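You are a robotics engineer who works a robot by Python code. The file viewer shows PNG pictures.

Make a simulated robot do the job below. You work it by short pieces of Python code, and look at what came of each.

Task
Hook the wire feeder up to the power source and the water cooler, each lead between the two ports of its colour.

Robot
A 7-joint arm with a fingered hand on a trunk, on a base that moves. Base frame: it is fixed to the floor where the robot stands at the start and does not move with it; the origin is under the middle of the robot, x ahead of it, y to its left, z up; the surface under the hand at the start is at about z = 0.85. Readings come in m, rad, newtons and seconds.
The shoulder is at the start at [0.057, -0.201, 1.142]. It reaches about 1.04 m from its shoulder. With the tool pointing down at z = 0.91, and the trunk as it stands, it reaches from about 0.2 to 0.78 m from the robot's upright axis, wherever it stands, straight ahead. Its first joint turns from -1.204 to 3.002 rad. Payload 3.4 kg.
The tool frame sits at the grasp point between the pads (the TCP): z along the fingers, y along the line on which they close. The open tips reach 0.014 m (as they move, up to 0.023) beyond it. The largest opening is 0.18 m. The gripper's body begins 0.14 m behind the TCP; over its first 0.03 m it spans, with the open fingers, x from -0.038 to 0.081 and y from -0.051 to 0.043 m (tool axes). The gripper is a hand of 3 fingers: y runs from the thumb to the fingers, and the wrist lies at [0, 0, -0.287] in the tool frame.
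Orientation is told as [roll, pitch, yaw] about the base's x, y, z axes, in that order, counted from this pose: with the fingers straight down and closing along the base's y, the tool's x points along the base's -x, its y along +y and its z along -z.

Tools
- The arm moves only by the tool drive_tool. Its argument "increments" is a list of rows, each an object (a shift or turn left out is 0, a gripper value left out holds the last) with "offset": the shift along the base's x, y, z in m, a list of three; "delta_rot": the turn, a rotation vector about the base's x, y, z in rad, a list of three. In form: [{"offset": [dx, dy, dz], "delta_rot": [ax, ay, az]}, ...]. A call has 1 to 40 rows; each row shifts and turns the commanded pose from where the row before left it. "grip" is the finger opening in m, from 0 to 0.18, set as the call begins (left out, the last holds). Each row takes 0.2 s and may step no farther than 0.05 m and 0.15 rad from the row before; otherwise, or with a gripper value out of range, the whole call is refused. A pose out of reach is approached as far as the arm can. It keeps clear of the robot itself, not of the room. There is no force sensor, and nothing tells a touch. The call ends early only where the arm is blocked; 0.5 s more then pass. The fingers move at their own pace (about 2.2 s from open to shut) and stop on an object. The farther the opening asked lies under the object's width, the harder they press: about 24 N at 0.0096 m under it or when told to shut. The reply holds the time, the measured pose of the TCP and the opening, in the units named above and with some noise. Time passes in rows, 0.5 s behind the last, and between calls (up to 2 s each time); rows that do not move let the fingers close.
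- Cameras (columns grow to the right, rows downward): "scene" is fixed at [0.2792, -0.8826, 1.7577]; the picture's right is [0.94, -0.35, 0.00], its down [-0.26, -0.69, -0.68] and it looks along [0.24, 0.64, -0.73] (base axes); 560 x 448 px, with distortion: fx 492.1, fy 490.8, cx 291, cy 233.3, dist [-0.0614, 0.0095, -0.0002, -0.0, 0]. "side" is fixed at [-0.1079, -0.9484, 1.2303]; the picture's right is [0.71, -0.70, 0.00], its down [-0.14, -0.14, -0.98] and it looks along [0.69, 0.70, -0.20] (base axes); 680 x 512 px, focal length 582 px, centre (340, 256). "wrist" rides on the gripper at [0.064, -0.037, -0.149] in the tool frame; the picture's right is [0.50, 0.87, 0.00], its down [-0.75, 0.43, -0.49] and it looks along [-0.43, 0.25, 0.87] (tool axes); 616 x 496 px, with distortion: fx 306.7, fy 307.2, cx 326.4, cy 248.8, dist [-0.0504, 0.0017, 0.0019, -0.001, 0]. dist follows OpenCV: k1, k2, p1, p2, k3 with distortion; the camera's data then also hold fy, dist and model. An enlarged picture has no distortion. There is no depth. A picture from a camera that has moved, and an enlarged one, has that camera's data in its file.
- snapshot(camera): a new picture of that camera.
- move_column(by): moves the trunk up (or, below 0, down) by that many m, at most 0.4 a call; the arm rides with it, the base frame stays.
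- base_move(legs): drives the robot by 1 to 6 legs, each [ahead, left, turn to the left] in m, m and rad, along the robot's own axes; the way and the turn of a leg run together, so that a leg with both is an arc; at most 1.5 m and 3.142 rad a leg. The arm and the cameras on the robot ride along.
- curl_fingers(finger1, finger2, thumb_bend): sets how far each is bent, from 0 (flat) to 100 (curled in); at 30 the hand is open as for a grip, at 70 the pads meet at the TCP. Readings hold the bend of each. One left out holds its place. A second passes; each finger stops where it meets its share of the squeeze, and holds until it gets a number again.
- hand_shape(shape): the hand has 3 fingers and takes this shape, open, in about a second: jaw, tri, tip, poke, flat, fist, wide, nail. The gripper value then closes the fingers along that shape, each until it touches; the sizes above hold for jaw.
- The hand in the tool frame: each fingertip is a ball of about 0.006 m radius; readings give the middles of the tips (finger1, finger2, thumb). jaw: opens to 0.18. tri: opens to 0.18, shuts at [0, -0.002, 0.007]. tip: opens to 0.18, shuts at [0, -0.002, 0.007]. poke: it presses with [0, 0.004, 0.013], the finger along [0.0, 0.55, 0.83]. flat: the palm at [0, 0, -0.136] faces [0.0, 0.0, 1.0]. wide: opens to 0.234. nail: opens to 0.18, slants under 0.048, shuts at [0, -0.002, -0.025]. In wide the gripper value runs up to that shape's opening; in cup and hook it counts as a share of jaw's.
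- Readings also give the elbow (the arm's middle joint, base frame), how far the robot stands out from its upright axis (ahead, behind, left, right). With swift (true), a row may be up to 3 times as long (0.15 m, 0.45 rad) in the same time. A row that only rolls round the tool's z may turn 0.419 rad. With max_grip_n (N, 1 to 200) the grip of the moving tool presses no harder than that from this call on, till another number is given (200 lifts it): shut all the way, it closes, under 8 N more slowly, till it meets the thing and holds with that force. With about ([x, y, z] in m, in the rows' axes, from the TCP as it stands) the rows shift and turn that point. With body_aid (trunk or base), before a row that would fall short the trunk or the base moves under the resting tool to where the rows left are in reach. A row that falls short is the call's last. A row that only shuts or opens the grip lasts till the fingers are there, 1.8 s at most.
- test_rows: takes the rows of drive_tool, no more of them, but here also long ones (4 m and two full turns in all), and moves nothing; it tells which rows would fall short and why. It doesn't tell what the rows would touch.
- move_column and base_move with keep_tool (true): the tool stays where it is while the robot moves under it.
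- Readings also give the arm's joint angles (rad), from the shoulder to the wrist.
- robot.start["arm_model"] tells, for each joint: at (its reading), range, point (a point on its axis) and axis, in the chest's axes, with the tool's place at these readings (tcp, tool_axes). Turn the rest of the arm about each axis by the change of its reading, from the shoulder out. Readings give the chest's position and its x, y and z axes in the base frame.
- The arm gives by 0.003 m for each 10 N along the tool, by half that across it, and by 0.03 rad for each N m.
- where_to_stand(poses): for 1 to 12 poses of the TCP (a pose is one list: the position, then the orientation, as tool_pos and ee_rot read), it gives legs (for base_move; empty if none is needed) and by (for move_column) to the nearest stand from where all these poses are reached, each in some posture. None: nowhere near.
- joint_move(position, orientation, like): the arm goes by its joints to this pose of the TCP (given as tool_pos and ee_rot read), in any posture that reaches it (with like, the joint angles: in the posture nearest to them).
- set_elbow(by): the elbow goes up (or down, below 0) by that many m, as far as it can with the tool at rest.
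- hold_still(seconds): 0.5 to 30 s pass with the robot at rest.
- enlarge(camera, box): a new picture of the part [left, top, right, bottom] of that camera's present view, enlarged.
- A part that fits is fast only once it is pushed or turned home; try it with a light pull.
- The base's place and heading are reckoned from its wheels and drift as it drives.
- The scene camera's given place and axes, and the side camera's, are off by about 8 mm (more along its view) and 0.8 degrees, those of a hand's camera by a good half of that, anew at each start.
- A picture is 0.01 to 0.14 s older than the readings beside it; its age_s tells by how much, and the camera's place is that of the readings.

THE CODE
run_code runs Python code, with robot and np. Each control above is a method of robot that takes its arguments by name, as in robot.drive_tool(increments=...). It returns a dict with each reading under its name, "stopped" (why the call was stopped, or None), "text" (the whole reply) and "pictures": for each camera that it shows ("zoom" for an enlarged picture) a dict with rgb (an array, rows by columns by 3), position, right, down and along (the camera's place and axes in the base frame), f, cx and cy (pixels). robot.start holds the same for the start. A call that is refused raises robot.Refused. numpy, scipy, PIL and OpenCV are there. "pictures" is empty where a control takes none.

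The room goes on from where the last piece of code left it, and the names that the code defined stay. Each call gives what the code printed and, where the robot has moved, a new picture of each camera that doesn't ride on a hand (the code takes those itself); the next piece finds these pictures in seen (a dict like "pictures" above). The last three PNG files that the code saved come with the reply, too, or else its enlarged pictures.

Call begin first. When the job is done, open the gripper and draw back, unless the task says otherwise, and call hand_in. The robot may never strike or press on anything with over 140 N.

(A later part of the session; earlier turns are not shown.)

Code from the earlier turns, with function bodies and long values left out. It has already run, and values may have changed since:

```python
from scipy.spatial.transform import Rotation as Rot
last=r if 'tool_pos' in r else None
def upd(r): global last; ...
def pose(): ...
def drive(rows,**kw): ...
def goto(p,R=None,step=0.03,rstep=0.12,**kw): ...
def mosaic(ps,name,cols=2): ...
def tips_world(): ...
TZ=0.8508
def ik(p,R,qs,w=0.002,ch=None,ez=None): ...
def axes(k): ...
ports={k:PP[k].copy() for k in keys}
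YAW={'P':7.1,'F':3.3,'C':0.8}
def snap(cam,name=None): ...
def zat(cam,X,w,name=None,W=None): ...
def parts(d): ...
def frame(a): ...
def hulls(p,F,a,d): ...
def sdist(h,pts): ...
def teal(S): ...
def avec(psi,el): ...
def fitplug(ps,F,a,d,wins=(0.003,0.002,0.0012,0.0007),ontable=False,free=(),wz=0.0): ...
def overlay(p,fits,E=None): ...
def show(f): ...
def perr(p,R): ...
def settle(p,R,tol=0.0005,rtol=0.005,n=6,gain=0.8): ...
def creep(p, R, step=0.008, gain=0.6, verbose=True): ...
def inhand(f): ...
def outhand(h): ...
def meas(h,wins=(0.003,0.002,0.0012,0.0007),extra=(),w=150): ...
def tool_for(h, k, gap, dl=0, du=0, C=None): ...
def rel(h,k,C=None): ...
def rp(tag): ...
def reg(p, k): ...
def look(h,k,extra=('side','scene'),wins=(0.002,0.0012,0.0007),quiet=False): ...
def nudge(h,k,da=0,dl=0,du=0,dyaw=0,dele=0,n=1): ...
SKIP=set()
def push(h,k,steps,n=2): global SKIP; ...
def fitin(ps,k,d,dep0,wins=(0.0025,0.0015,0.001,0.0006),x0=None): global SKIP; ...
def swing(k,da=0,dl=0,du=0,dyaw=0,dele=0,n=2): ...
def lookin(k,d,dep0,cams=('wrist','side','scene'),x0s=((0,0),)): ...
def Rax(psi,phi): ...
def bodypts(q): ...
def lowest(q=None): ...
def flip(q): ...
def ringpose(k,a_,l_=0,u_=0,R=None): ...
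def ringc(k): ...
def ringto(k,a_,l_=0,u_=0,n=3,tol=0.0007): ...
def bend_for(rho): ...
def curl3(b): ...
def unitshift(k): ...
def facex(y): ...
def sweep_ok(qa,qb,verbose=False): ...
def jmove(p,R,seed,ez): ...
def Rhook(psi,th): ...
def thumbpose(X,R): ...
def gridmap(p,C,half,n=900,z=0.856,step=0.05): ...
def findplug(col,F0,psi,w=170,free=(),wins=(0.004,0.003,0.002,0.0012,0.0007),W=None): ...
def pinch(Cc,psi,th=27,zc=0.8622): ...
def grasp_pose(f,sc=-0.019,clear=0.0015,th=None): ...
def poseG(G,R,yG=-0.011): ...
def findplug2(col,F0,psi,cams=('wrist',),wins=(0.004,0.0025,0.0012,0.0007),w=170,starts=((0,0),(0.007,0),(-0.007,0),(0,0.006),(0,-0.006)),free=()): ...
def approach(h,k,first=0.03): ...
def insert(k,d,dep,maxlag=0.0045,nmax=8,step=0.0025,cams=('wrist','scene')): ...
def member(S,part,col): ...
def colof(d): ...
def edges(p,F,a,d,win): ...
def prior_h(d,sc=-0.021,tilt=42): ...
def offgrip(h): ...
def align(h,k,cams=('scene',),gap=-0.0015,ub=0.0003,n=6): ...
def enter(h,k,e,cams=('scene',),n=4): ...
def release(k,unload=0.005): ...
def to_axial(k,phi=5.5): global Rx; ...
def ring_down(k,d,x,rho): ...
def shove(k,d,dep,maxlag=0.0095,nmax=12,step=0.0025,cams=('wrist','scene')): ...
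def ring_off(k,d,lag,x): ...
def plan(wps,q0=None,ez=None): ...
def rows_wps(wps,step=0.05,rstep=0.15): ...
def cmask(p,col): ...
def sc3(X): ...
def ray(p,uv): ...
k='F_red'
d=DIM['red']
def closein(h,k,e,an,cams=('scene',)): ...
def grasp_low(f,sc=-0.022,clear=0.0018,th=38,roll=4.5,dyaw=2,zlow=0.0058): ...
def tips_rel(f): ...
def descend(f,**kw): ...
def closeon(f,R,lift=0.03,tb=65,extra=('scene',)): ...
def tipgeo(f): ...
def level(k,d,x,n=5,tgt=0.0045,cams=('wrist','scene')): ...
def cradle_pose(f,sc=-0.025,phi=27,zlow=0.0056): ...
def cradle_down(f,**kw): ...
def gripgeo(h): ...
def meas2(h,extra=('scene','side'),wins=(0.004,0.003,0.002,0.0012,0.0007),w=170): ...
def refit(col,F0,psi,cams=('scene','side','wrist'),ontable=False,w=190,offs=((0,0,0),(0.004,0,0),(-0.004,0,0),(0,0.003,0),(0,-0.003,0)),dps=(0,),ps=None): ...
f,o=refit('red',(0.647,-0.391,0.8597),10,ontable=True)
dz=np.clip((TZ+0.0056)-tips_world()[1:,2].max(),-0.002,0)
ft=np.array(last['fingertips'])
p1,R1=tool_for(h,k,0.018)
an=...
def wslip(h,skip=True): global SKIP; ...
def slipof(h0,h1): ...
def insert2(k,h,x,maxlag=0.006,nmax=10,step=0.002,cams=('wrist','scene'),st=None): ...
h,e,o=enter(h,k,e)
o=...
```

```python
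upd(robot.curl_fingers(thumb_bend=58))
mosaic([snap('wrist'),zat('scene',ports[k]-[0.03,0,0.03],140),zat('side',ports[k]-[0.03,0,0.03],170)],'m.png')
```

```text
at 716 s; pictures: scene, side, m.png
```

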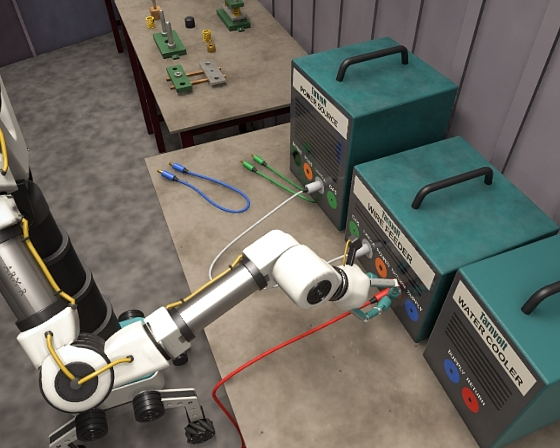

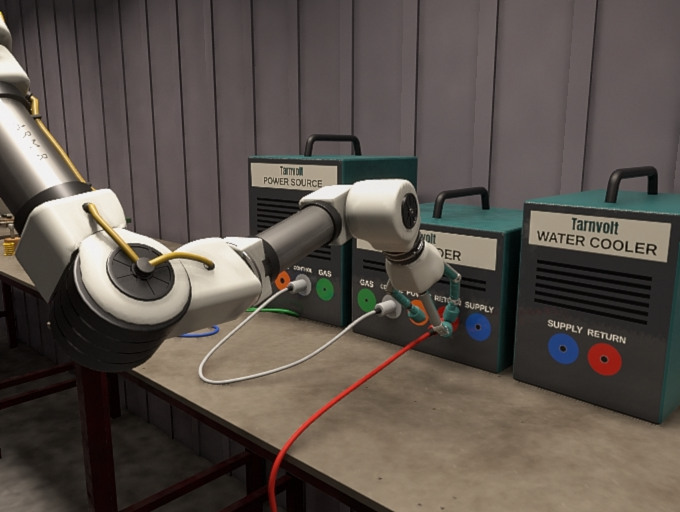

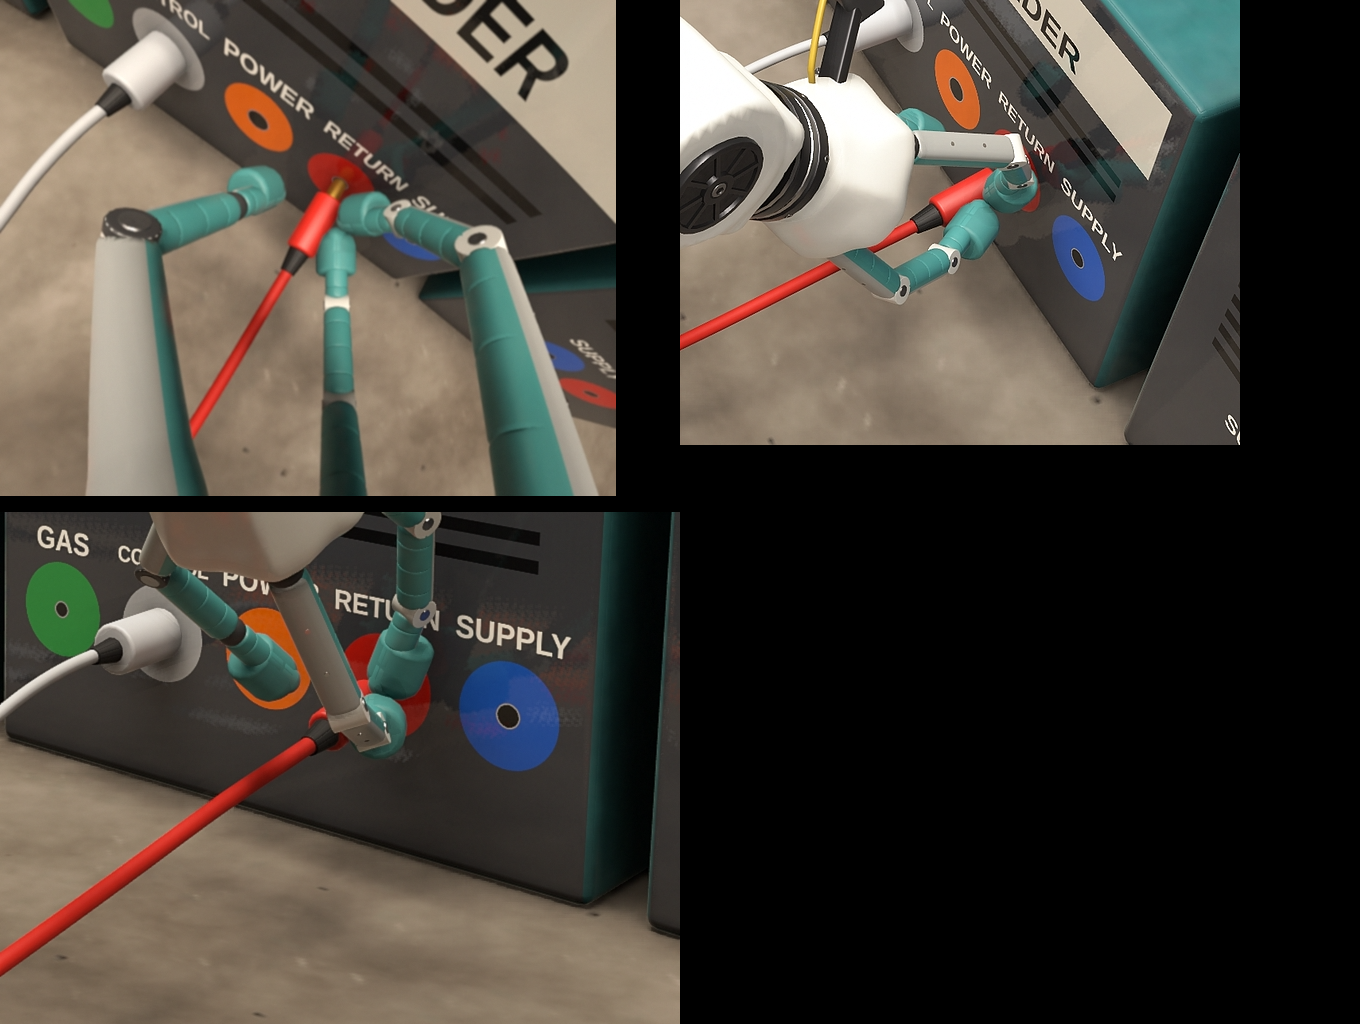

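```python
swing(k,dl=-0.003,n=2)
x,f,o=lookin(k,d,[0.003,0.0055],cams=('wrist','scene','side'),x0s=((0,10),(3,13),(-3,8)))
v=gripgeo(inhand(f));print(last['fingertips'])
mosaic(o,'m.png')
```

```text
depth 4.7 of 17.8 yaw 3.3 el 9.5 off 0.2 0.2 score 288 tips [[-24.5, -17.5, 8.9], [-33.4, -19.3, 0.8], [-33.9, 21.4, 3.1]]
  tips in plug frame [[-10.6, -16.2, 12.7], [-20.8, -17.6, 6.3], [-18.6, 23.1, 8.3]] angles [38. 20. 20.] dist [20.6 18.7 24.6]
[[0.0057, 0.0041, 0.0074], [-0.0064, 0.0045, 0.0066], [-0.0005, -0.0358, 0.0091]]
at 716 s; pictures: scene, side, m.png
```

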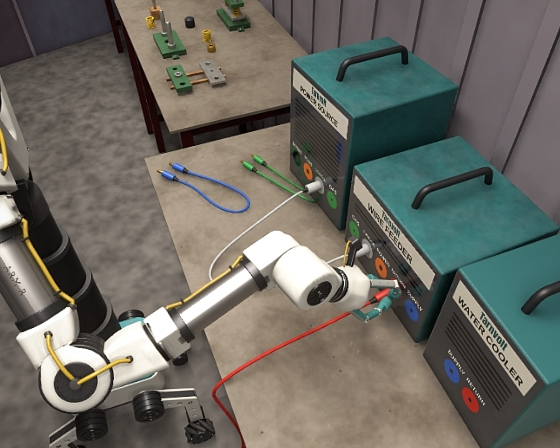

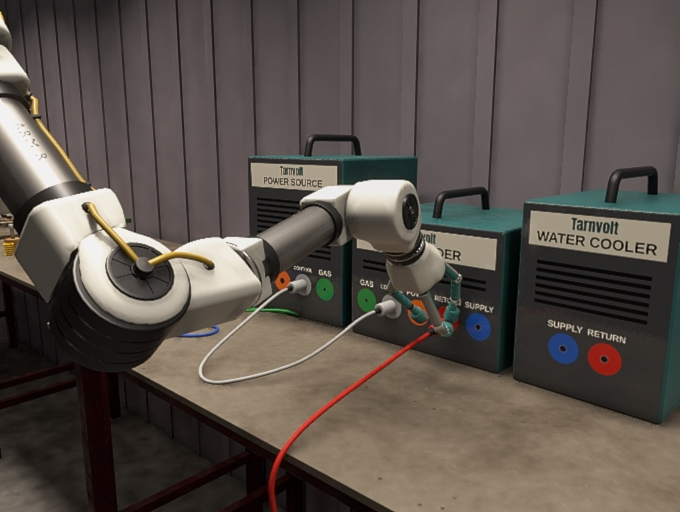

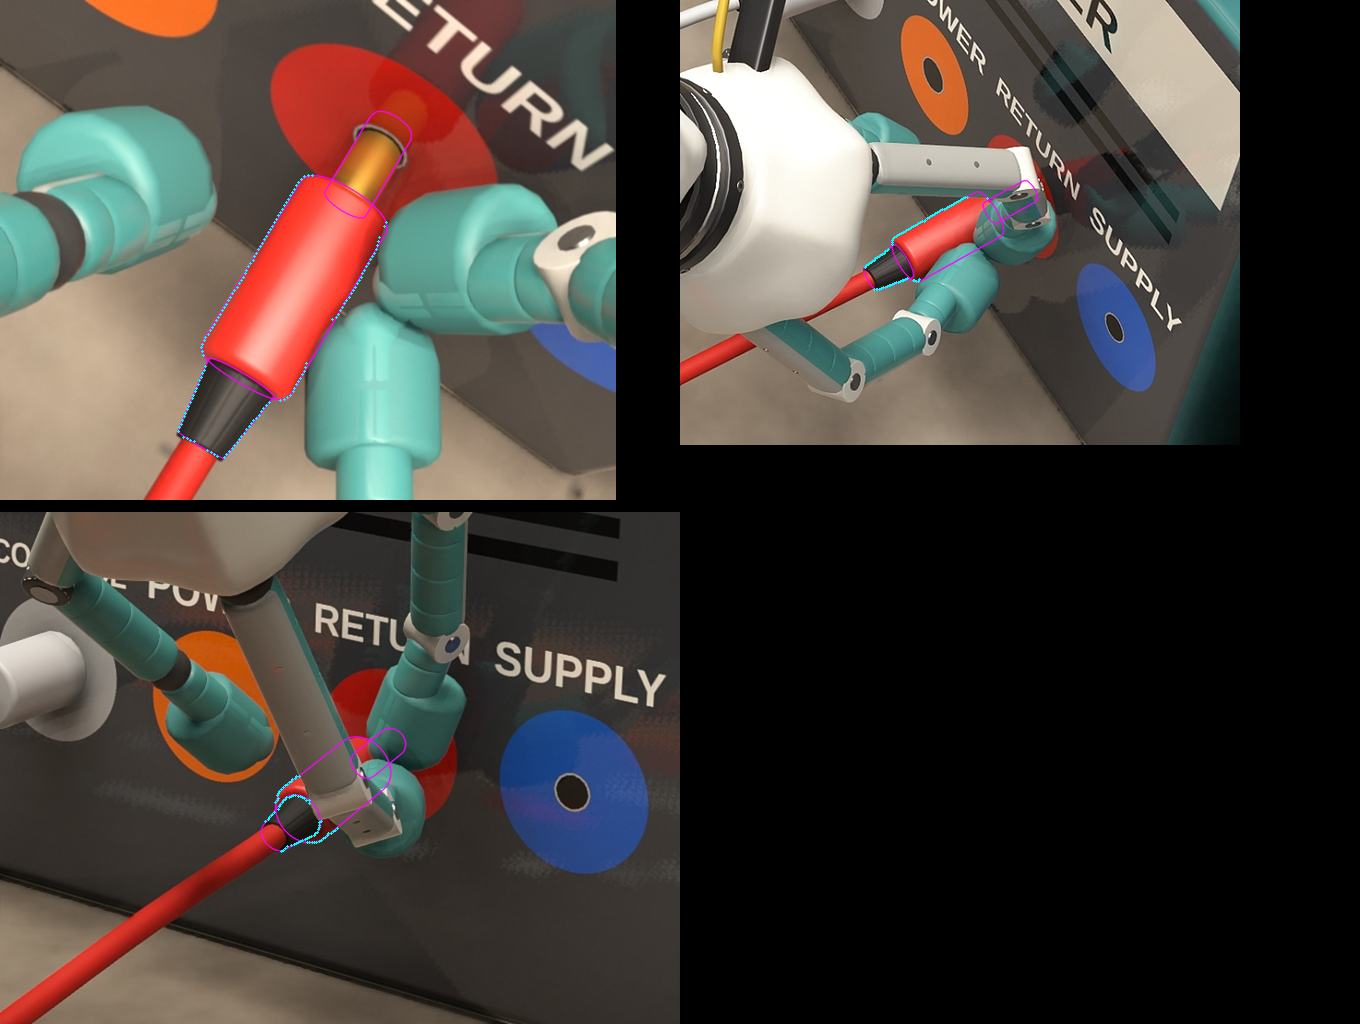

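```python
A,l,u=axes(k)
drive([{'offset':(-0.003*A+0.010*u-0.0005*l).tolist()}]*6)
Rx=Rax(YAW[k[0]],6);ph=np.array([0.56,ports[k][1]-0.015,1.04]);goto(ph,None);curl3(63)
jmove(ph,Rx,np.array([0.6,1.2,-1.26,1.9,2.3,0.75,0.0]),1.22)
x,f,o=lookin(k,d,[0.0047],cams=('scene','side'),x0s=((3,9.5),))
def plugpt(f,s): return f['F']+s*f['a']
def ring_at(X,R): return np.array(X)-R@np.array([0,0,0.007])
X=plugpt(f,-d['Lb']-0.011)
goto(ring_at(X+[-0.005,0,0.05],Rx),Rx,step=0.02);goto(ring_at(X+[0,0,0.016],Rx),Rx,step=0.012)
creep(ring_at(X,Rx),Rx,step=0.006,verbose=False)
x,f,o=lookin(k,d,[0.0047],cams=('wrist','scene','side'),x0s=((3,9.5),));v=gripgeo(inhand(f));print(lowest(),last['joint angles'])
mosaic(o,'m.png')
```

```text
at [ 0.5611 -0.4067  1.0389] err [ 0.0011  0.0005 -0.0011] rot err 0.000 open 0.0255
jmove to [-0.51  1.15  0.03  2.15  2.39  0.47 -0.3 ] ik 0.0001 clear table 0.139 faces 0.12
[0.5604, -0.4076, 1.0407] [-0.531, 1.189, 0.021, 2.171, 2.363, 0.511, -0.257] [-0.0232, -0.5577, 1.2362]
depth 5.1 of 17.8 yaw 2.6 el 9.7 off -0.1 0.0 score 237 tips [[-127.0, -7.6, 136.0], [-129.4, -27.2, 104.1], [-128.7, 11.1, 103.7]]
at [ 0.6235 -0.3981  0.9663] err [-0.0008  0.0006  0.0001] rot err 0.008 open 0.0238
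at [ 0.6286 -0.3981  0.931 ] err [-0.0007  0.0006 -0.0012] rot err 0.002 open 0.0238
depth 4.6 of 17.8 yaw 1.8 el 9.6 off -0.0 0.1 score 304 tips [[-56.4, -3.8, 14.2], [-58.8, -23.3, -17.8], [-58.2, 15.0, -18.1]]
  tips in plug frame [[-40.2, -2.0, 23.3], [-48.5, -21.4, -7.7], [-46.8, 16.9, -8.3]] angles [ 85. -20. -26.] dist [23.4 22.8 18.8]
{'elbow': 0.145, 'wrist': 0.03, 'fore': 0.109} [-0.15, 0.777, -0.195, 1.752, 2.08, 0.216, -0.291]
at 730 s; pictures: scene, side, m.png
```

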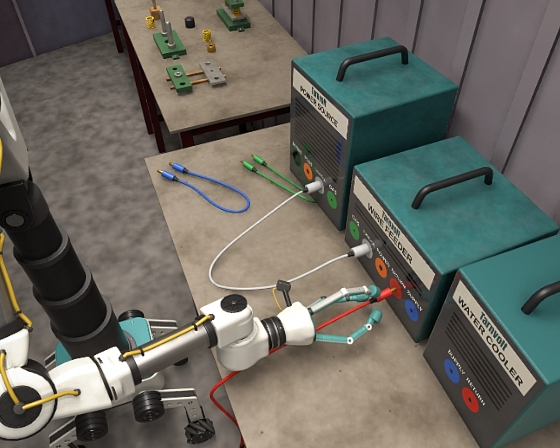

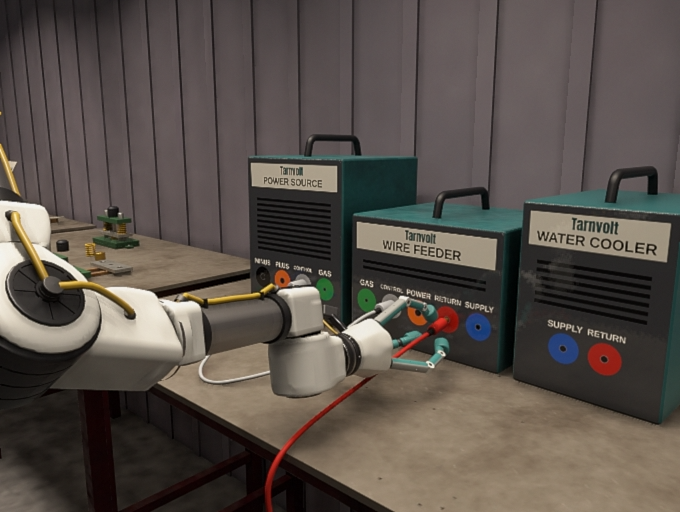

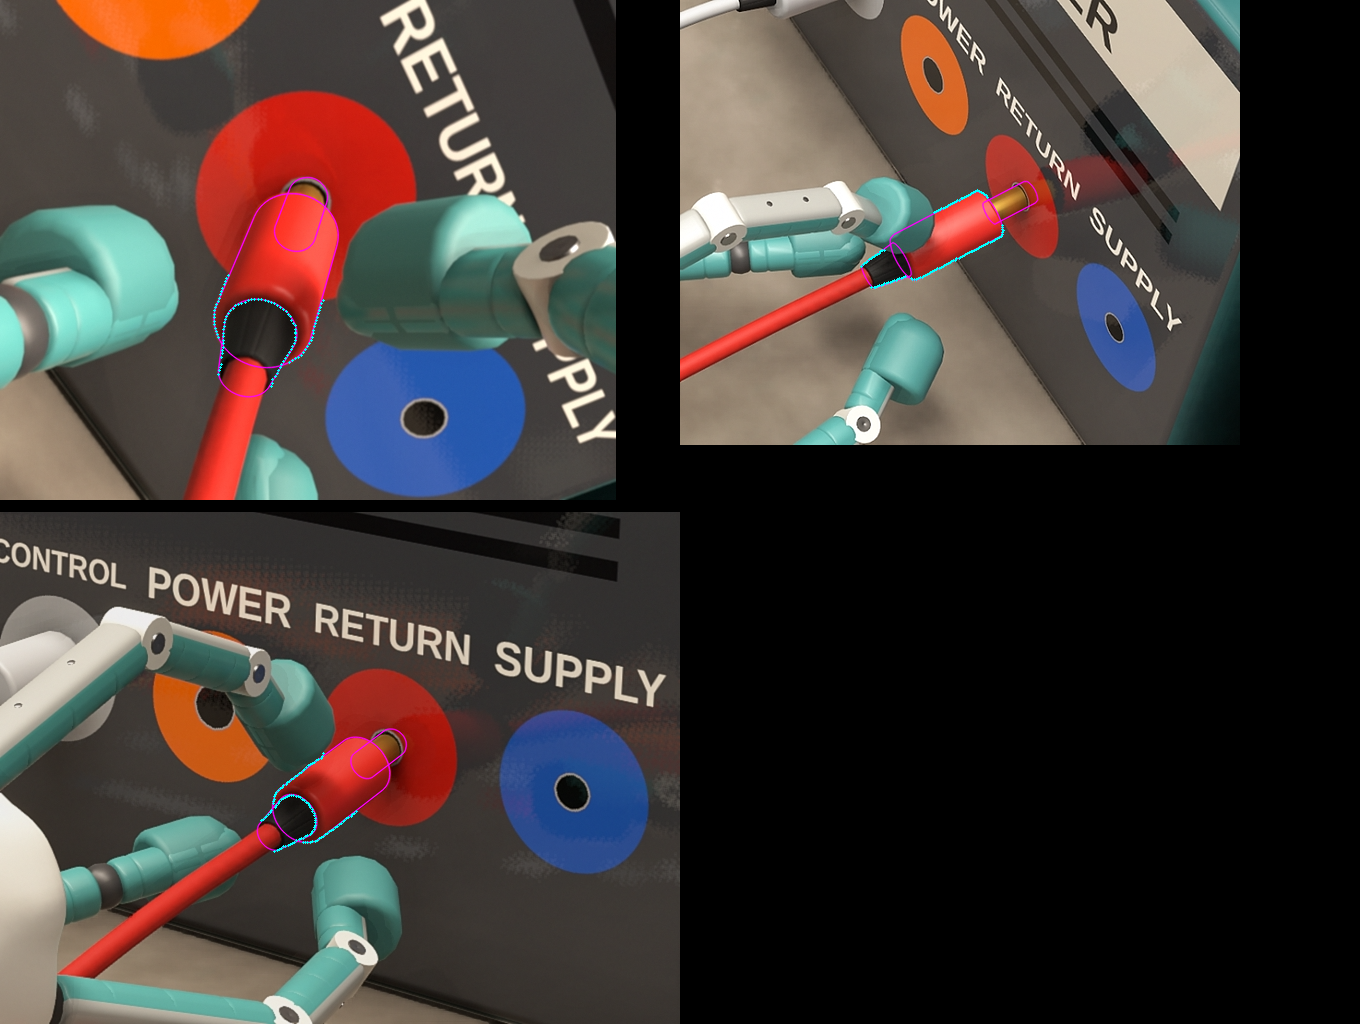

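```python
upd(robot.set_elbow(by=0.12));print(last['joint angles'],last['elbow'],lowest())
x,f,o=lookin(k,d,[0.0047],cams=('wrist','scene','side'),x0s=((2,9.5),));v=gripgeo(inhand(f))
m=v.mean(0)/1000;BIAS=np.array([0,0.0012,-0.0007])
swing(k,da=np.clip(-0.0455-m[0],-0.003,0.003),dl=-(m[1]+BIAS[1]),du=-(m[2]+BIAS[2]),n=2)
curl3(bend_for(0.0135))
x,f,o=lookin(k,d,[0.0047],cams=('wrist','scene','side'),x0s=((2,9.5),));v=gripgeo(inhand(f));print(last['fingertips'])
mosaic(o,'m.png')
```

```text
[0.433, 1.134, -1.199, 1.761, 2.028, 0.77, 0.194] [0.1107, -0.5378, 1.205] {'elbow': 0.258, 'wrist': 0.03, 'fore': 0.094}
depth 4.1 of 17.8 yaw 1.3 el 9.7 off 0.1 0.2 score 282 tips [[-56.2, -2.8, 11.8], [-58.6, -22.2, -20.2], [-57.9, 16.1, -20.4]]
  tips in plug frame [[-39.8, -1.5, 21.0], [-48.0, -20.9, -10.1], [-46.5, 17.4, -10.6]] angles [ 86. -26. -31.] dist [21.1 23.2 20.3]
depth 4.4 of 17.8 yaw 0.8 el 9.7 off 0.1 -0.0 score 232 tips [[-58.2, -1.2, 6.0], [-60.7, -14.8, -16.1], [-59.2, 12.1, -15.7]]
  tips in plug frame [[-42.9, -0.4, 15.8], [-49.3, -14.0, -5.5], [-47.4, 12.9, -5.5]] angles [ 89. -21. -23.] dist [15.8 15.  14. ]
[[0.0128, 0.0069, 0.0069], [-0.0133, 0.0076, 0.0067], [0.0006, -0.0155, 0.0081]]
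at 734 s; pictures: scene, side, m.png
```

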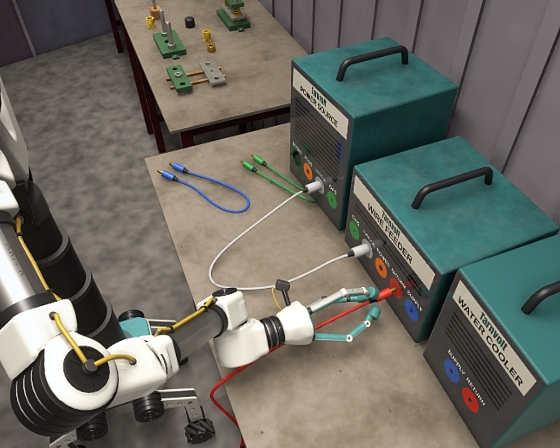

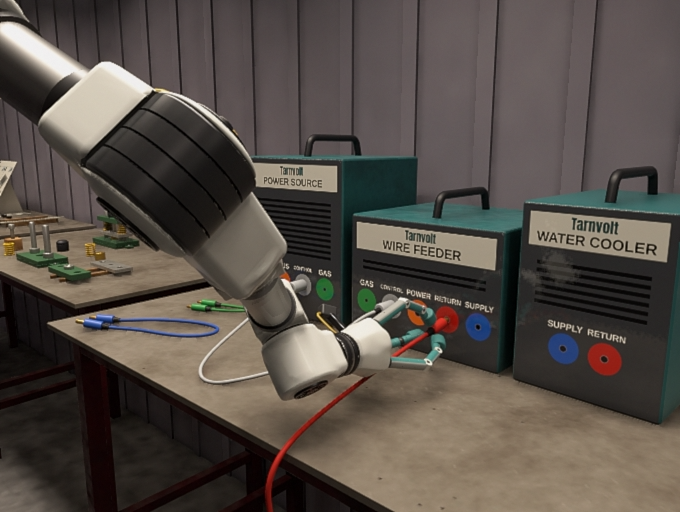

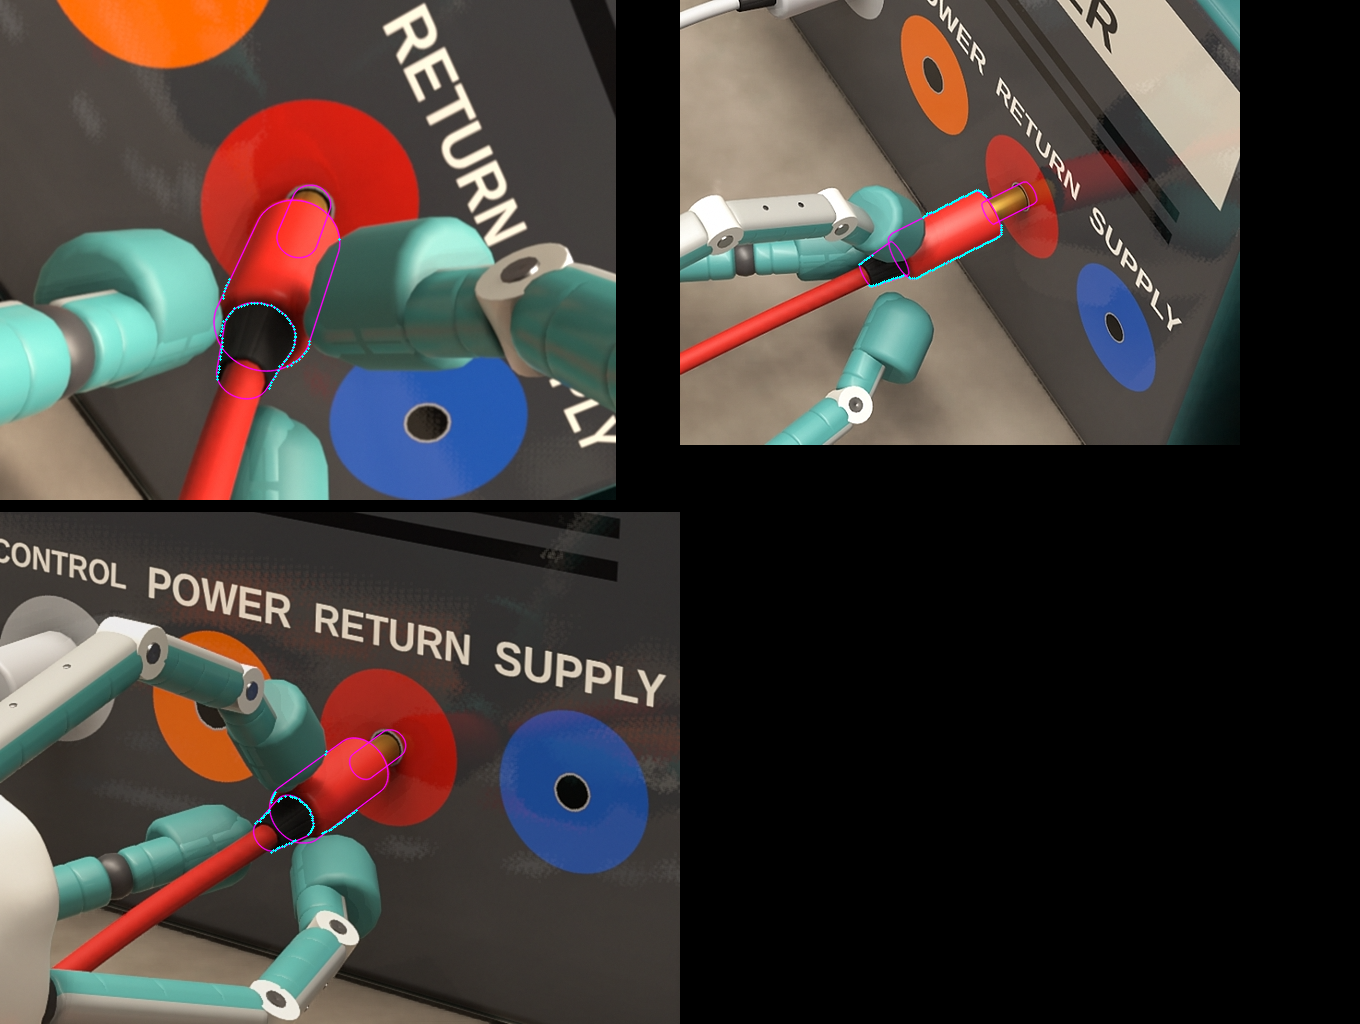

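```python
def rhos(): 
    ft=np.array(last['fingertips']);return np.hypot(ft[:,0],ft[:,1])
curl3(68.2);print(rhos(),last['fingertips'])
def ringstep(k,d,x,da,cams=('wrist','scene','side'),g=0.5,mx=0.003):
    arm=d['Lp']-x[0]+d['Lb']+0.005
    r=swing(k,da=da,dl=np.clip(g*x[1]*arm,-mx,mx),du=np.clip(g*x[2]*arm,-mx,mx),n=2)
    x,f,o=lookin(k,d,[x[0],min(x[0]+da,d['Lp'])],cams=cams,x0s=(np.degrees(x[1:3]),np.degrees(x[1:3])*(1-g)))
    v=gripgeo(inhand(f));return x,f,o,v,r
x,f,o=lookin(k,d,[0.0044],cams=('wrist','scene','side'),x0s=((1,9.5),));v=gripgeo(inhand(f))
for i in range(4):
    x,f,o,v,r=ringstep(k,d,x,0.0011,g=0.7)
    if x[0]<0.003 or x[2]<0.03: break
print(rhos());mosaic(o,'m.png')
```

```text
[0.0106 0.0104 0.0106] [[0.0094, 0.005, 0.0068], [-0.0091, 0.005, 0.0081], [-0.0002, -0.0106, 0.0062]]
depth 4.5 of 17.8 yaw 1.3 el 8.9 off 0.0 0.0 score 172 tips [[-58.8, -1.3, 2.1], [-59.2, -10.5, -14.0], [-61.0, 7.5, -13.9]]
  tips in plug frame [[-44.4, 0.1, 11.1], [-47.5, -9.1, -4.7], [-48.9, 8.9, -4.3]] angles [ 89. -27. -26.] dist [11.1 10.2  9.9]
depth 4.3 of 17.8 yaw -1.1 el 6.5 off 0.1 0.0 score 162 tips [[-57.8, -1.0, 6.3], [-61.6, -9.2, -9.7], [-58.9, 9.4, -11.8]]
  tips in plug frame [[-43.2, -2.3, 12.8], [-48.6, -10.5, -2.7], [-46.5, 8.2, -5.0]] angles [ 80. -14. -32.] dist [13.  10.8  9.6]
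depth 4.3 of 17.8 yaw -1.2 el 3.6 off 0.1 0.1 score 124 tips [[-56.6, -0.5, 7.1], [-60.5, -8.6, -8.9], [-57.7, 9.9, -11.0]]
  tips in plug frame [[-42.6, -1.8, 10.5], [-47.2, -10.0, -5.2], [-45.0, 8.6, -7.5]] angles [ 80. -28. -41.] dist [10.7 11.3 11.4]
depth 4.7 of 17.8 yaw 0.4 el 0.8 off 0.6 0.1 score 140 tips [[-55.1, -2.7, 10.7], [-59.0, -10.8, -5.3], [-56.3, 7.8, -7.4]]
  tips in plug frame [[-41.9, -2.8, 11.3], [-46.0, -10.9, -4.6], [-43.2, 7.6, -6.8]] angles [ 76. -23. -41.] dist [11.7 11.8 10.2]
[0.0115 0.0091 0.0127]
at 738 s; pictures: scene, side, m.png
```

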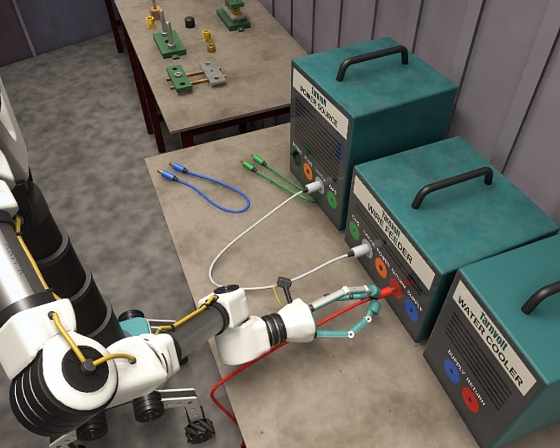

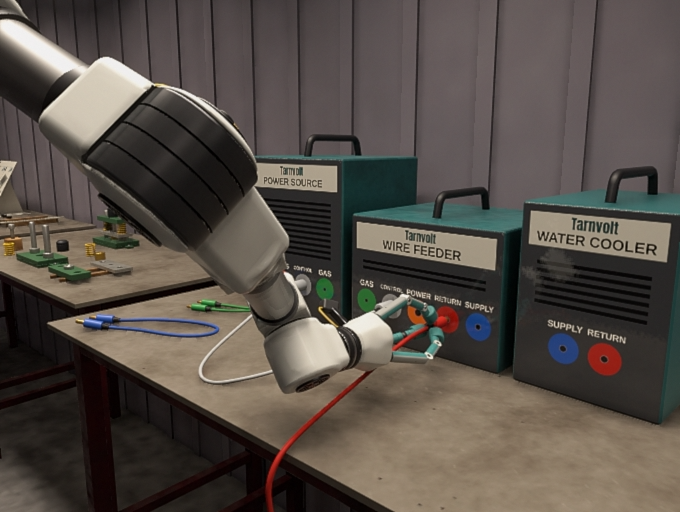

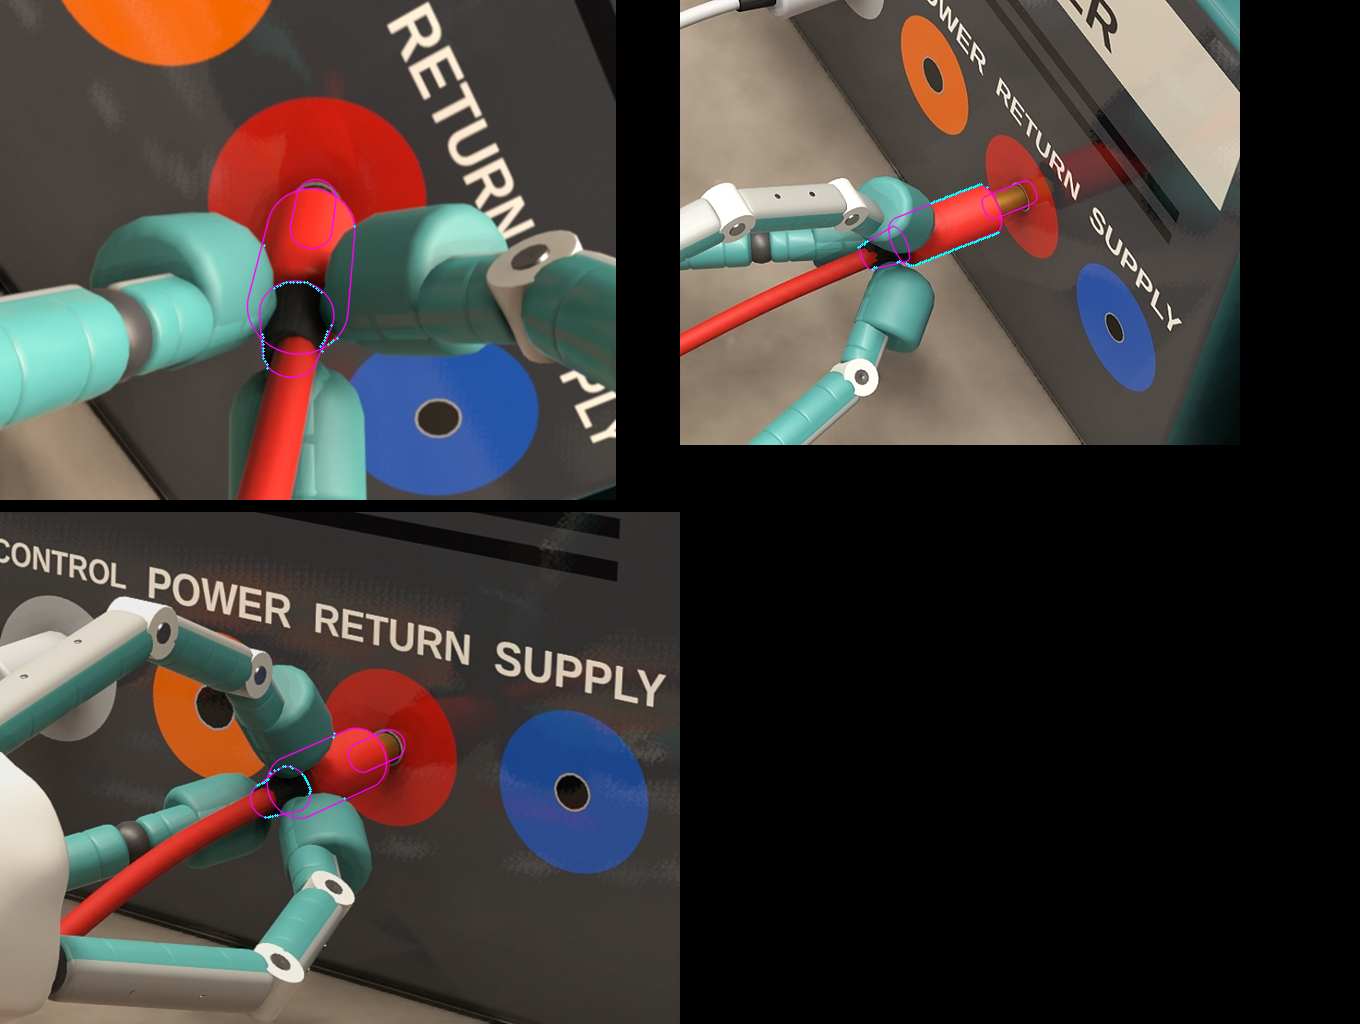

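```python
def shove2(k,d,x,maxlag=0.010,nmax=16,step=0.002,cams=('wrist','scene','side'),st=None):
    A,l,u=axes(k)
    if st is None: st=dict(tot=0,p0=pose()[0],d0=x[0])
    home=0
    for i in range(nmax):
        x,f,o,v,r=ringstep(k,d,x,step,cams=cams,g=0.35,mx=0.001);st['tot']+=step
        st['lag']=st['tot']-A@(pose()[0]-st['p0']);st['lag2']=st['tot']-(x[0]-st['d0'])
        print('      cmd %.1f armlag %.1f total lag %.1f rho'%(st['tot']*1e3,st['lag']*1e3,st['lag2']*1e3),(rhos()*1000).round(1))
        home+=x[0]>d['Lp']-0.0008
        if r['stopped'] or st['lag']>maxlag or v[:,0].mean()>-d['Lb']*1000-0.5 or np.hypot(v[:,1],v[:,2]).max()>d['r']*1000+7.5 or abs(x[1:3]).max()>0.09 or home>=2: break
    return x,o,st
x,o,st=shove2(k,d,x,maxlag=0.008,nmax=12)
mosaic(o,'m.png')
```

```text
depth 5.4 of 17.8 yaw 3.8 el -0.5 off -0.2 0.0 score 155 tips [[-52.7, -4.6, 10.3], [-53.8, -14.5, -5.6], [-53.8, 5.2, -5.6]]
  tips in plug frame [[-40.5, -0.9, 9.8], [-42.2, -10.7, -6.1], [-40.9, 9.0, -6.1]] angles [ 85. -30. -34.] dist [ 9.9 12.3 10.9]
      cmd 2.0 armlag -0.4 total lag 1.2 rho [10.9 11.5 10.6]
depth 6.5 of 17.8 yaw 2.1 el 3.3 off 0.0 0.0 score 150 tips [[-49.9, -2.2, 9.0], [-52.3, -11.4, -9.1], [-52.9, 8.5, -5.5]]
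  tips in plug frame [[-38.0, -0.4, 11.9], [-41.8, -9.5, -6.0], [-41.5, 10.5, -2.5]] angles [ 88. -33. -13.] dist [11.9 11.2 10.7]
      cmd 4.0 armlag 0.8 total lag 2.2 rho [ 9.8 13.6 10.6]
depth 6.2 of 17.8 yaw -0.7 el 1.7 off 0.1 0.1 score 161 tips [[-48.7, -1.0, 14.3], [-51.4, -11.0, -3.4], [-51.1, 9.5, -4.9]]
  tips in plug frame [[-36.6, -1.7, 15.5], [-39.7, -11.8, -2.0], [-39.7, 8.7, -3.5]] angles [ 84. -10. -22.] dist [15.6 12.   9.4]
      cmd 6.0 armlag -0.2 total lag 4.5 rho [12.7 11.5 12.2]
depth 9.7 of 17.8 yaw -0.5 el 4.1 off -0.0 -0.0 score 160 tips [[-47.2, -2.5, 10.0], [-48.3, -11.3, -7.8], [-48.9, 8.8, -6.9]]
  tips in plug frame [[-38.2, -2.9, 13.4], [-40.5, -11.8, -4.3], [-41.2, 8.4, -3.3]] angles [ 78. -20. -21.] dist [13.7 12.5  9. ]
      cmd 8.0 armlag 0.0 total lag 3.0 rho [10.7 12.  12.3]
depth 10.0 of 17.8 yaw -1.4 el 3.4 off 0.2 -0.0 score 133 tips [[-45.3, -0.5, 12.4], [-47.4, -10.8, 5.1], [-47.4, 9.6, -4.6]]
  tips in plug frame [[-36.7, -1.7, 15.1], [-38.9, -12.1, 7.9], [-39.9, 8.3, -1.7]] angles [ 84.  33. -12.] dist [15.2 14.4  8.5]
      cmd 10.0 armlag 0.5 total lag 4.7 rho [10.8 10.4 12.3]
depth 10.3 of 17.8 yaw 3.3 el 3.5 off -0.0 -0.0 score 78 tips [[-42.1, 0.6, 19.2], [-44.5, -6.9, 8.6], [-47.3, 3.0, 6.4]]
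  tips in plug frame [[-33.2, 3.1, 21.7], [-36.7, -4.3, 11.3], [-39.1, 5.7, 9.2]] angles [82. 69. 58.] dist [21.9 12.1 10.9]
      cmd 12.0 armlag -0.3 total lag 6.3 rho [11.5  7.2  3.2]
at 749 s; pictures: scene, side, m.png
```

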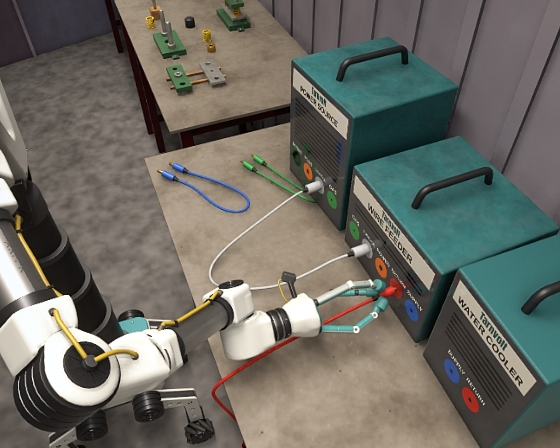

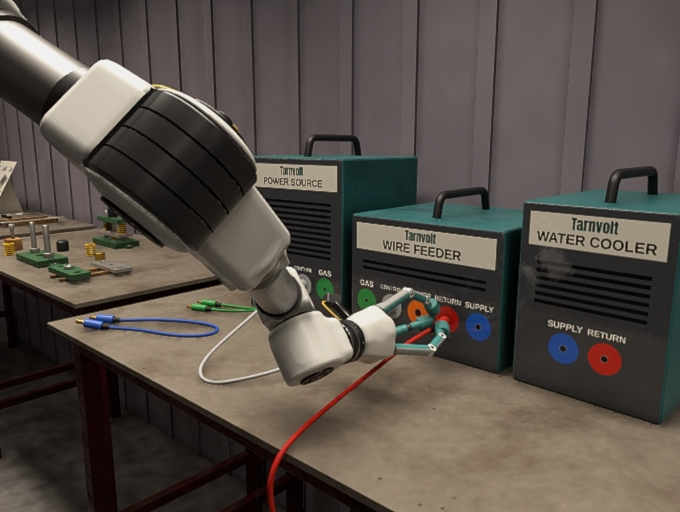

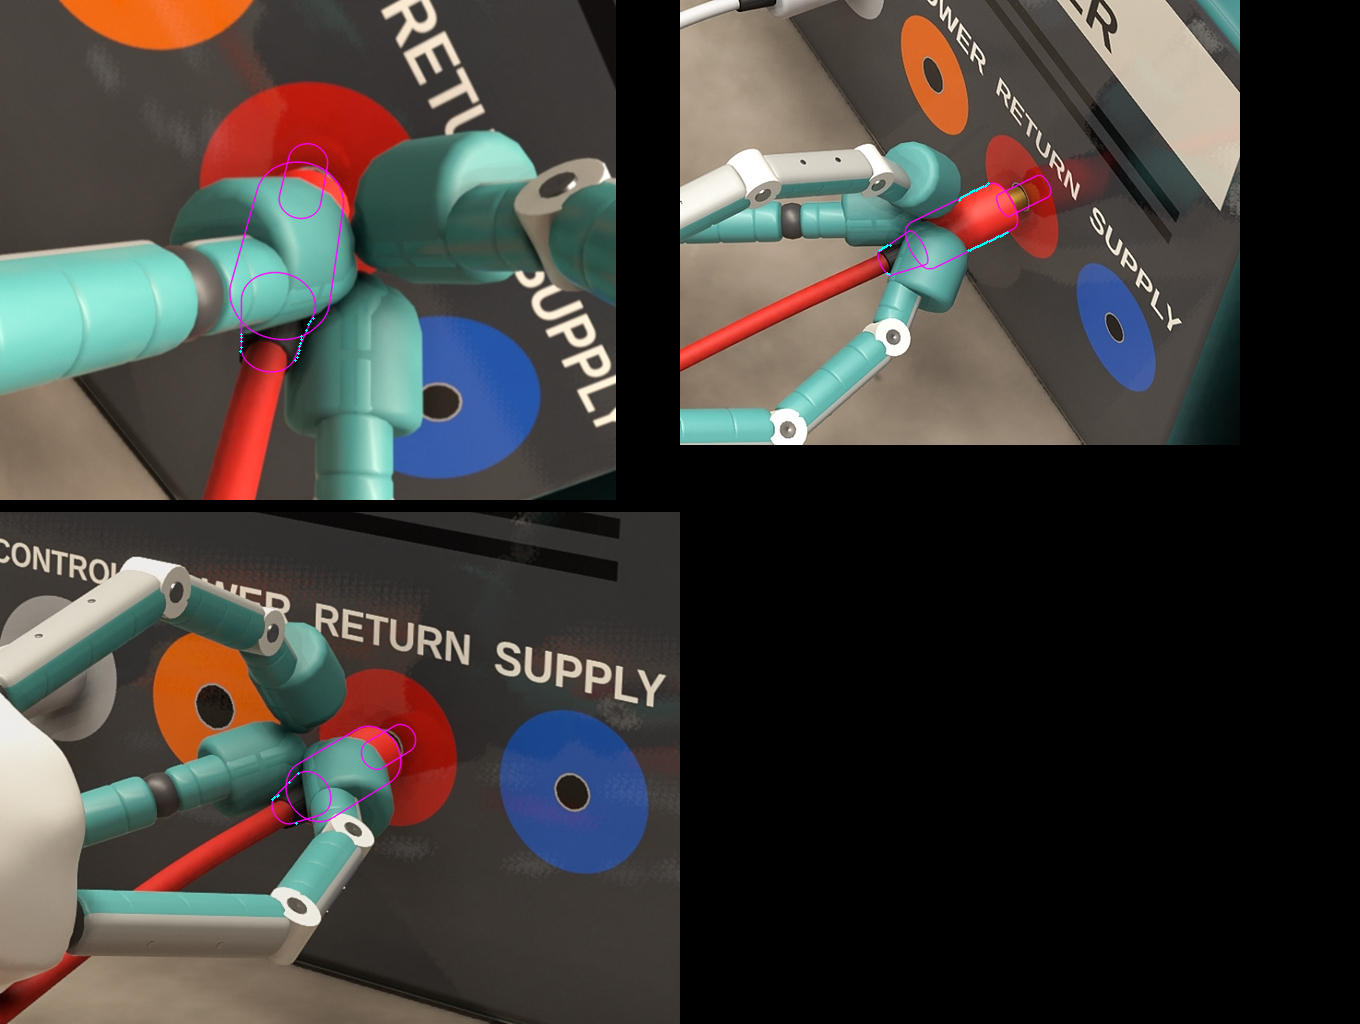

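```python
upd(robot.curl_fingers(finger1=64,finger2=62,thumb_bend=62))
swing(k,da=-0.006,du=0.001,n=2)
x,f,o=lookin(k,d,[0.0103],cams=('wrist','scene','side'),x0s=((0,3),));v=gripgeo(inhand(f))
def Rpush(k,gam=10,phi=1.0): 
    R=Rax(YAW[k[0]],phi);A,l,u=axes(k)
    c=[R@Rot.from_rotvec([s*np.radians(gam),0,0]).as_matrix() for s in (1,-1)]
    return min(c,key=lambda M:M[2,2])
Rv=Rpush(k);print(Rv[:,2])
X=plugpt(f,-d['Lb']-0.008);pv=X-Rv@np.array([0,-0.0075,0.007])
q,e_,_=ik(pv,Rv,np.array(last['joint angles']),ez=last['elbow'][2]);print(q,lowest(q))
goto(pv,Rv,step=0.004,rstep=0.03)
x,f,o=lookin(k,d,[x[0]],cams=('wrist','scene','side'),x0s=(np.degrees(x[1:3]),));v=gripgeo(inhand(f));print(last['fingertips'],lowest())
mosaic(o,'m.png')
```

```text
depth 9.7 of 17.8 yaw 0.9 el 4.8 off 0.0 0.0 score 262 tips [[-47.6, -2.6, 22.6], [-50.6, -24.3, -7.6], [-50.3, 19.4, -9.3]]
  tips in plug frame [[-37.4, -1.9, 26.5], [-43.3, -23.5, -3.3], [-42.5, 20.2, -5.2]] angles [ 86.  -8. -14.] dist [26.6 23.7 20.8]
[ 0.9729  0.2067 -0.104 ]
[ 0.4331  1.1574 -1.1958  1.675   1.7375  0.6305  0.4826] {'elbow': 0.264, 'wrist': 0.035, 'fore': 0.086}
at [ 0.6383 -0.4046  0.9242] err [ 0.0004 -0.0008 -0.0014] rot err 0.003 open 0.0237
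depth 9.4 of 17.8 yaw 1.1 el 4.8 off -0.0 0.3 score 229 tips [[-48.9, -8.4, 16.8], [-48.7, -30.1, -13.5], [-55.2, 13.1, -15.0]]
  tips in plug frame [[-39.1, -7.4, 20.5], [-41.9, -29.1, -9.7], [-47.6, 14.2, -10.7]] angles [ 70. -18. -37.] dist [21.8 30.7 17.8]
[[0.0162, 0.0099, 0.0067], [-0.0209, 0.0135, 0.0068], [-0.0006, -0.0252, 0.0071]] {'elbow': 0.268, 'wrist': 0.038, 'fore': 0.089}
at 756 s; pictures: scene, side, m.png
```

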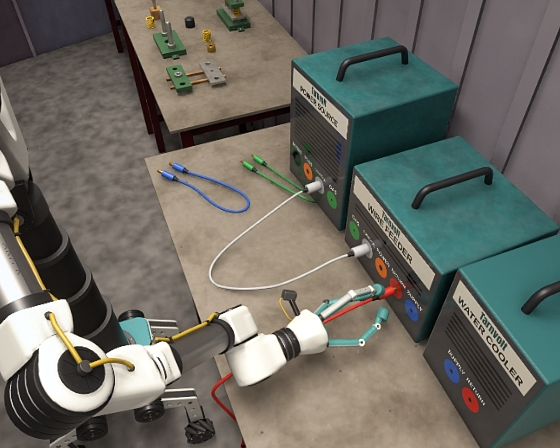

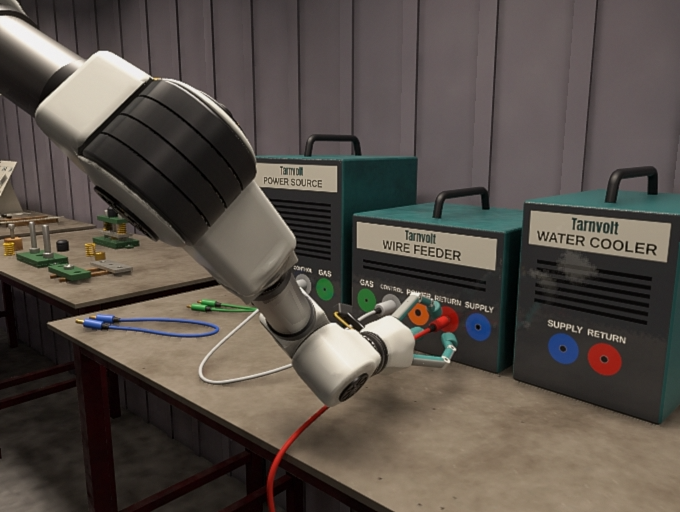

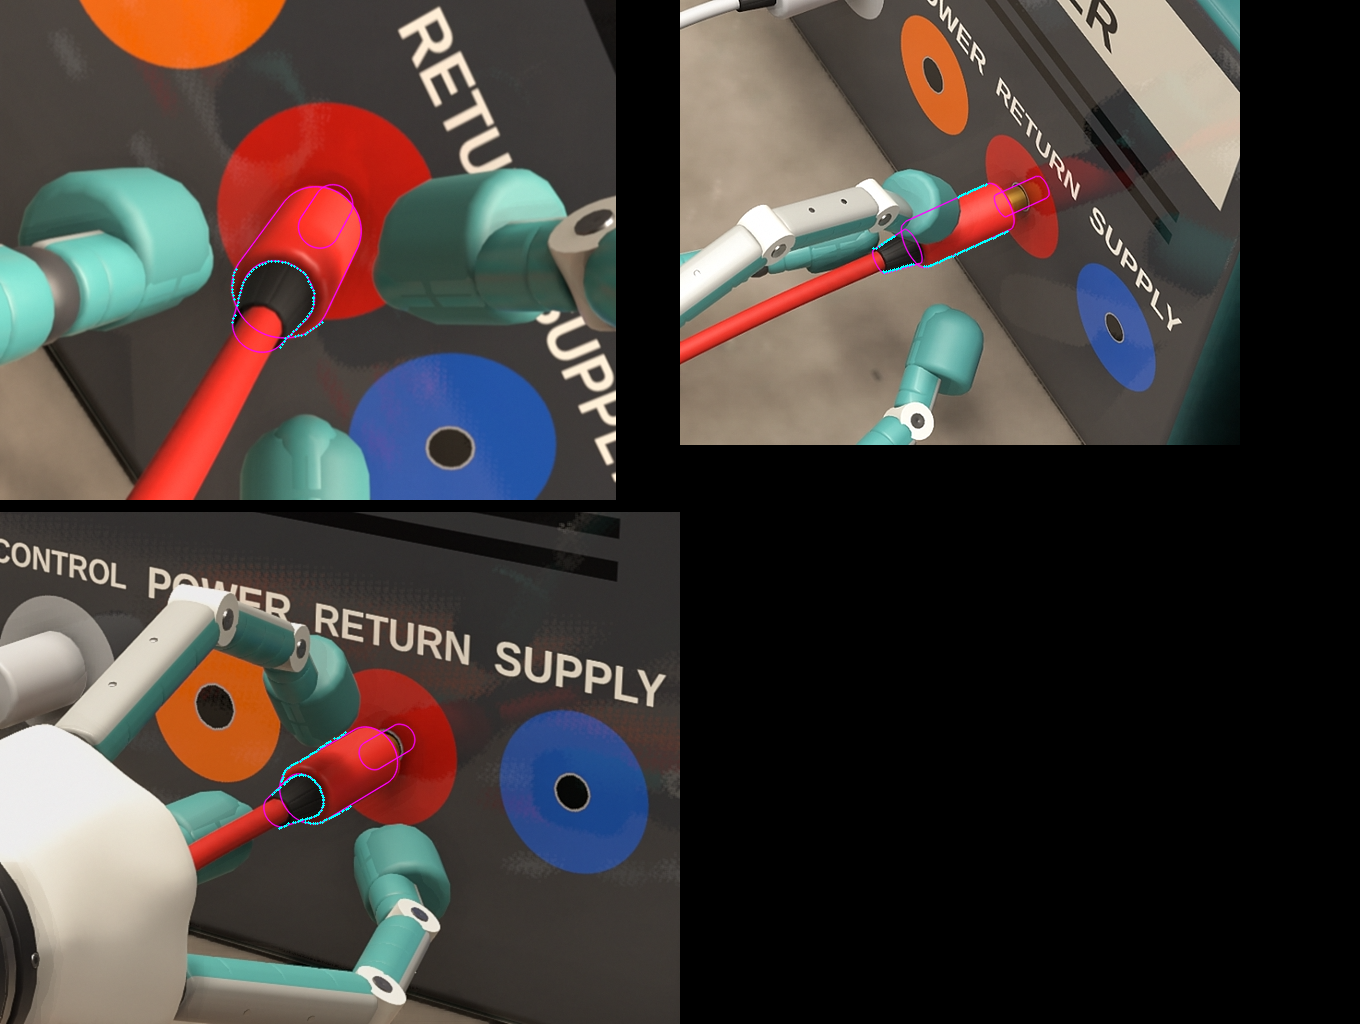

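```python
upd(robot.curl_fingers(finger1=70,finger2=70,thumb_bend=63))
x,f,o=lookin(k,d,[x[0]],cams=('wrist','scene','side'),x0s=(np.degrees(x[1:3]),));v=gripgeo(inhand(f));print(last['fingertips'])
upd(robot.curl_fingers(thumb_bend=73));upd(robot.hold_still(seconds=0.5))
x,f,o2=lookin(k,d,[x[0]],cams=('wrist','scene','side'),x0s=(np.degrees(x[1:3]),(0,2)));v=gripgeo(inhand(f));print(last['fingertips'],last['bend'])
mosaic(o[:1]+o2,'m.png')
```

```text
depth 10.1 of 17.8 yaw 1.2 el 4.7 off 0.2 0.0 score 157 tips [[-49.8, -7.2, 5.1], [-49.7, -14.6, -4.4], [-54.3, 11.3, -12.6]]
  tips in plug frame [[-41.6, -6.3, 9.2], [-42.4, -13.7, -0.4], [-47.2, 12.3, -8.2]] angles [ 55.  -2. -34.] dist [11.1 13.7 14.8]
[[0.0067, 0.0028, 0.007], [-0.0053, 0.0044, 0.007], [0.0006, -0.0225, 0.0072]]
depth 9.7 of 17.8 yaw 3.8 el 3.7 off 0.0 -0.0 score 119 tips [[-51.7, -4.3, 6.1], [-49.7, -12.4, -4.8], [-53.3, 4.2, -7.5]]
  tips in plug frame [[-43.2, -0.9, 9.4], [-42.5, -9.1, -1.5], [-45.2, 7.6, -4.0]] angles [ 84.  -9. -28.] dist [9.5 9.2 8.7]
[[0.0068, 0.0017, 0.0069], [-0.0066, 0.0036, 0.0088], [-0.0007, -0.0125, 0.008]] [70.0, 69.0, 68.0]
at 758 s; pictures: scene, side, m.png
```

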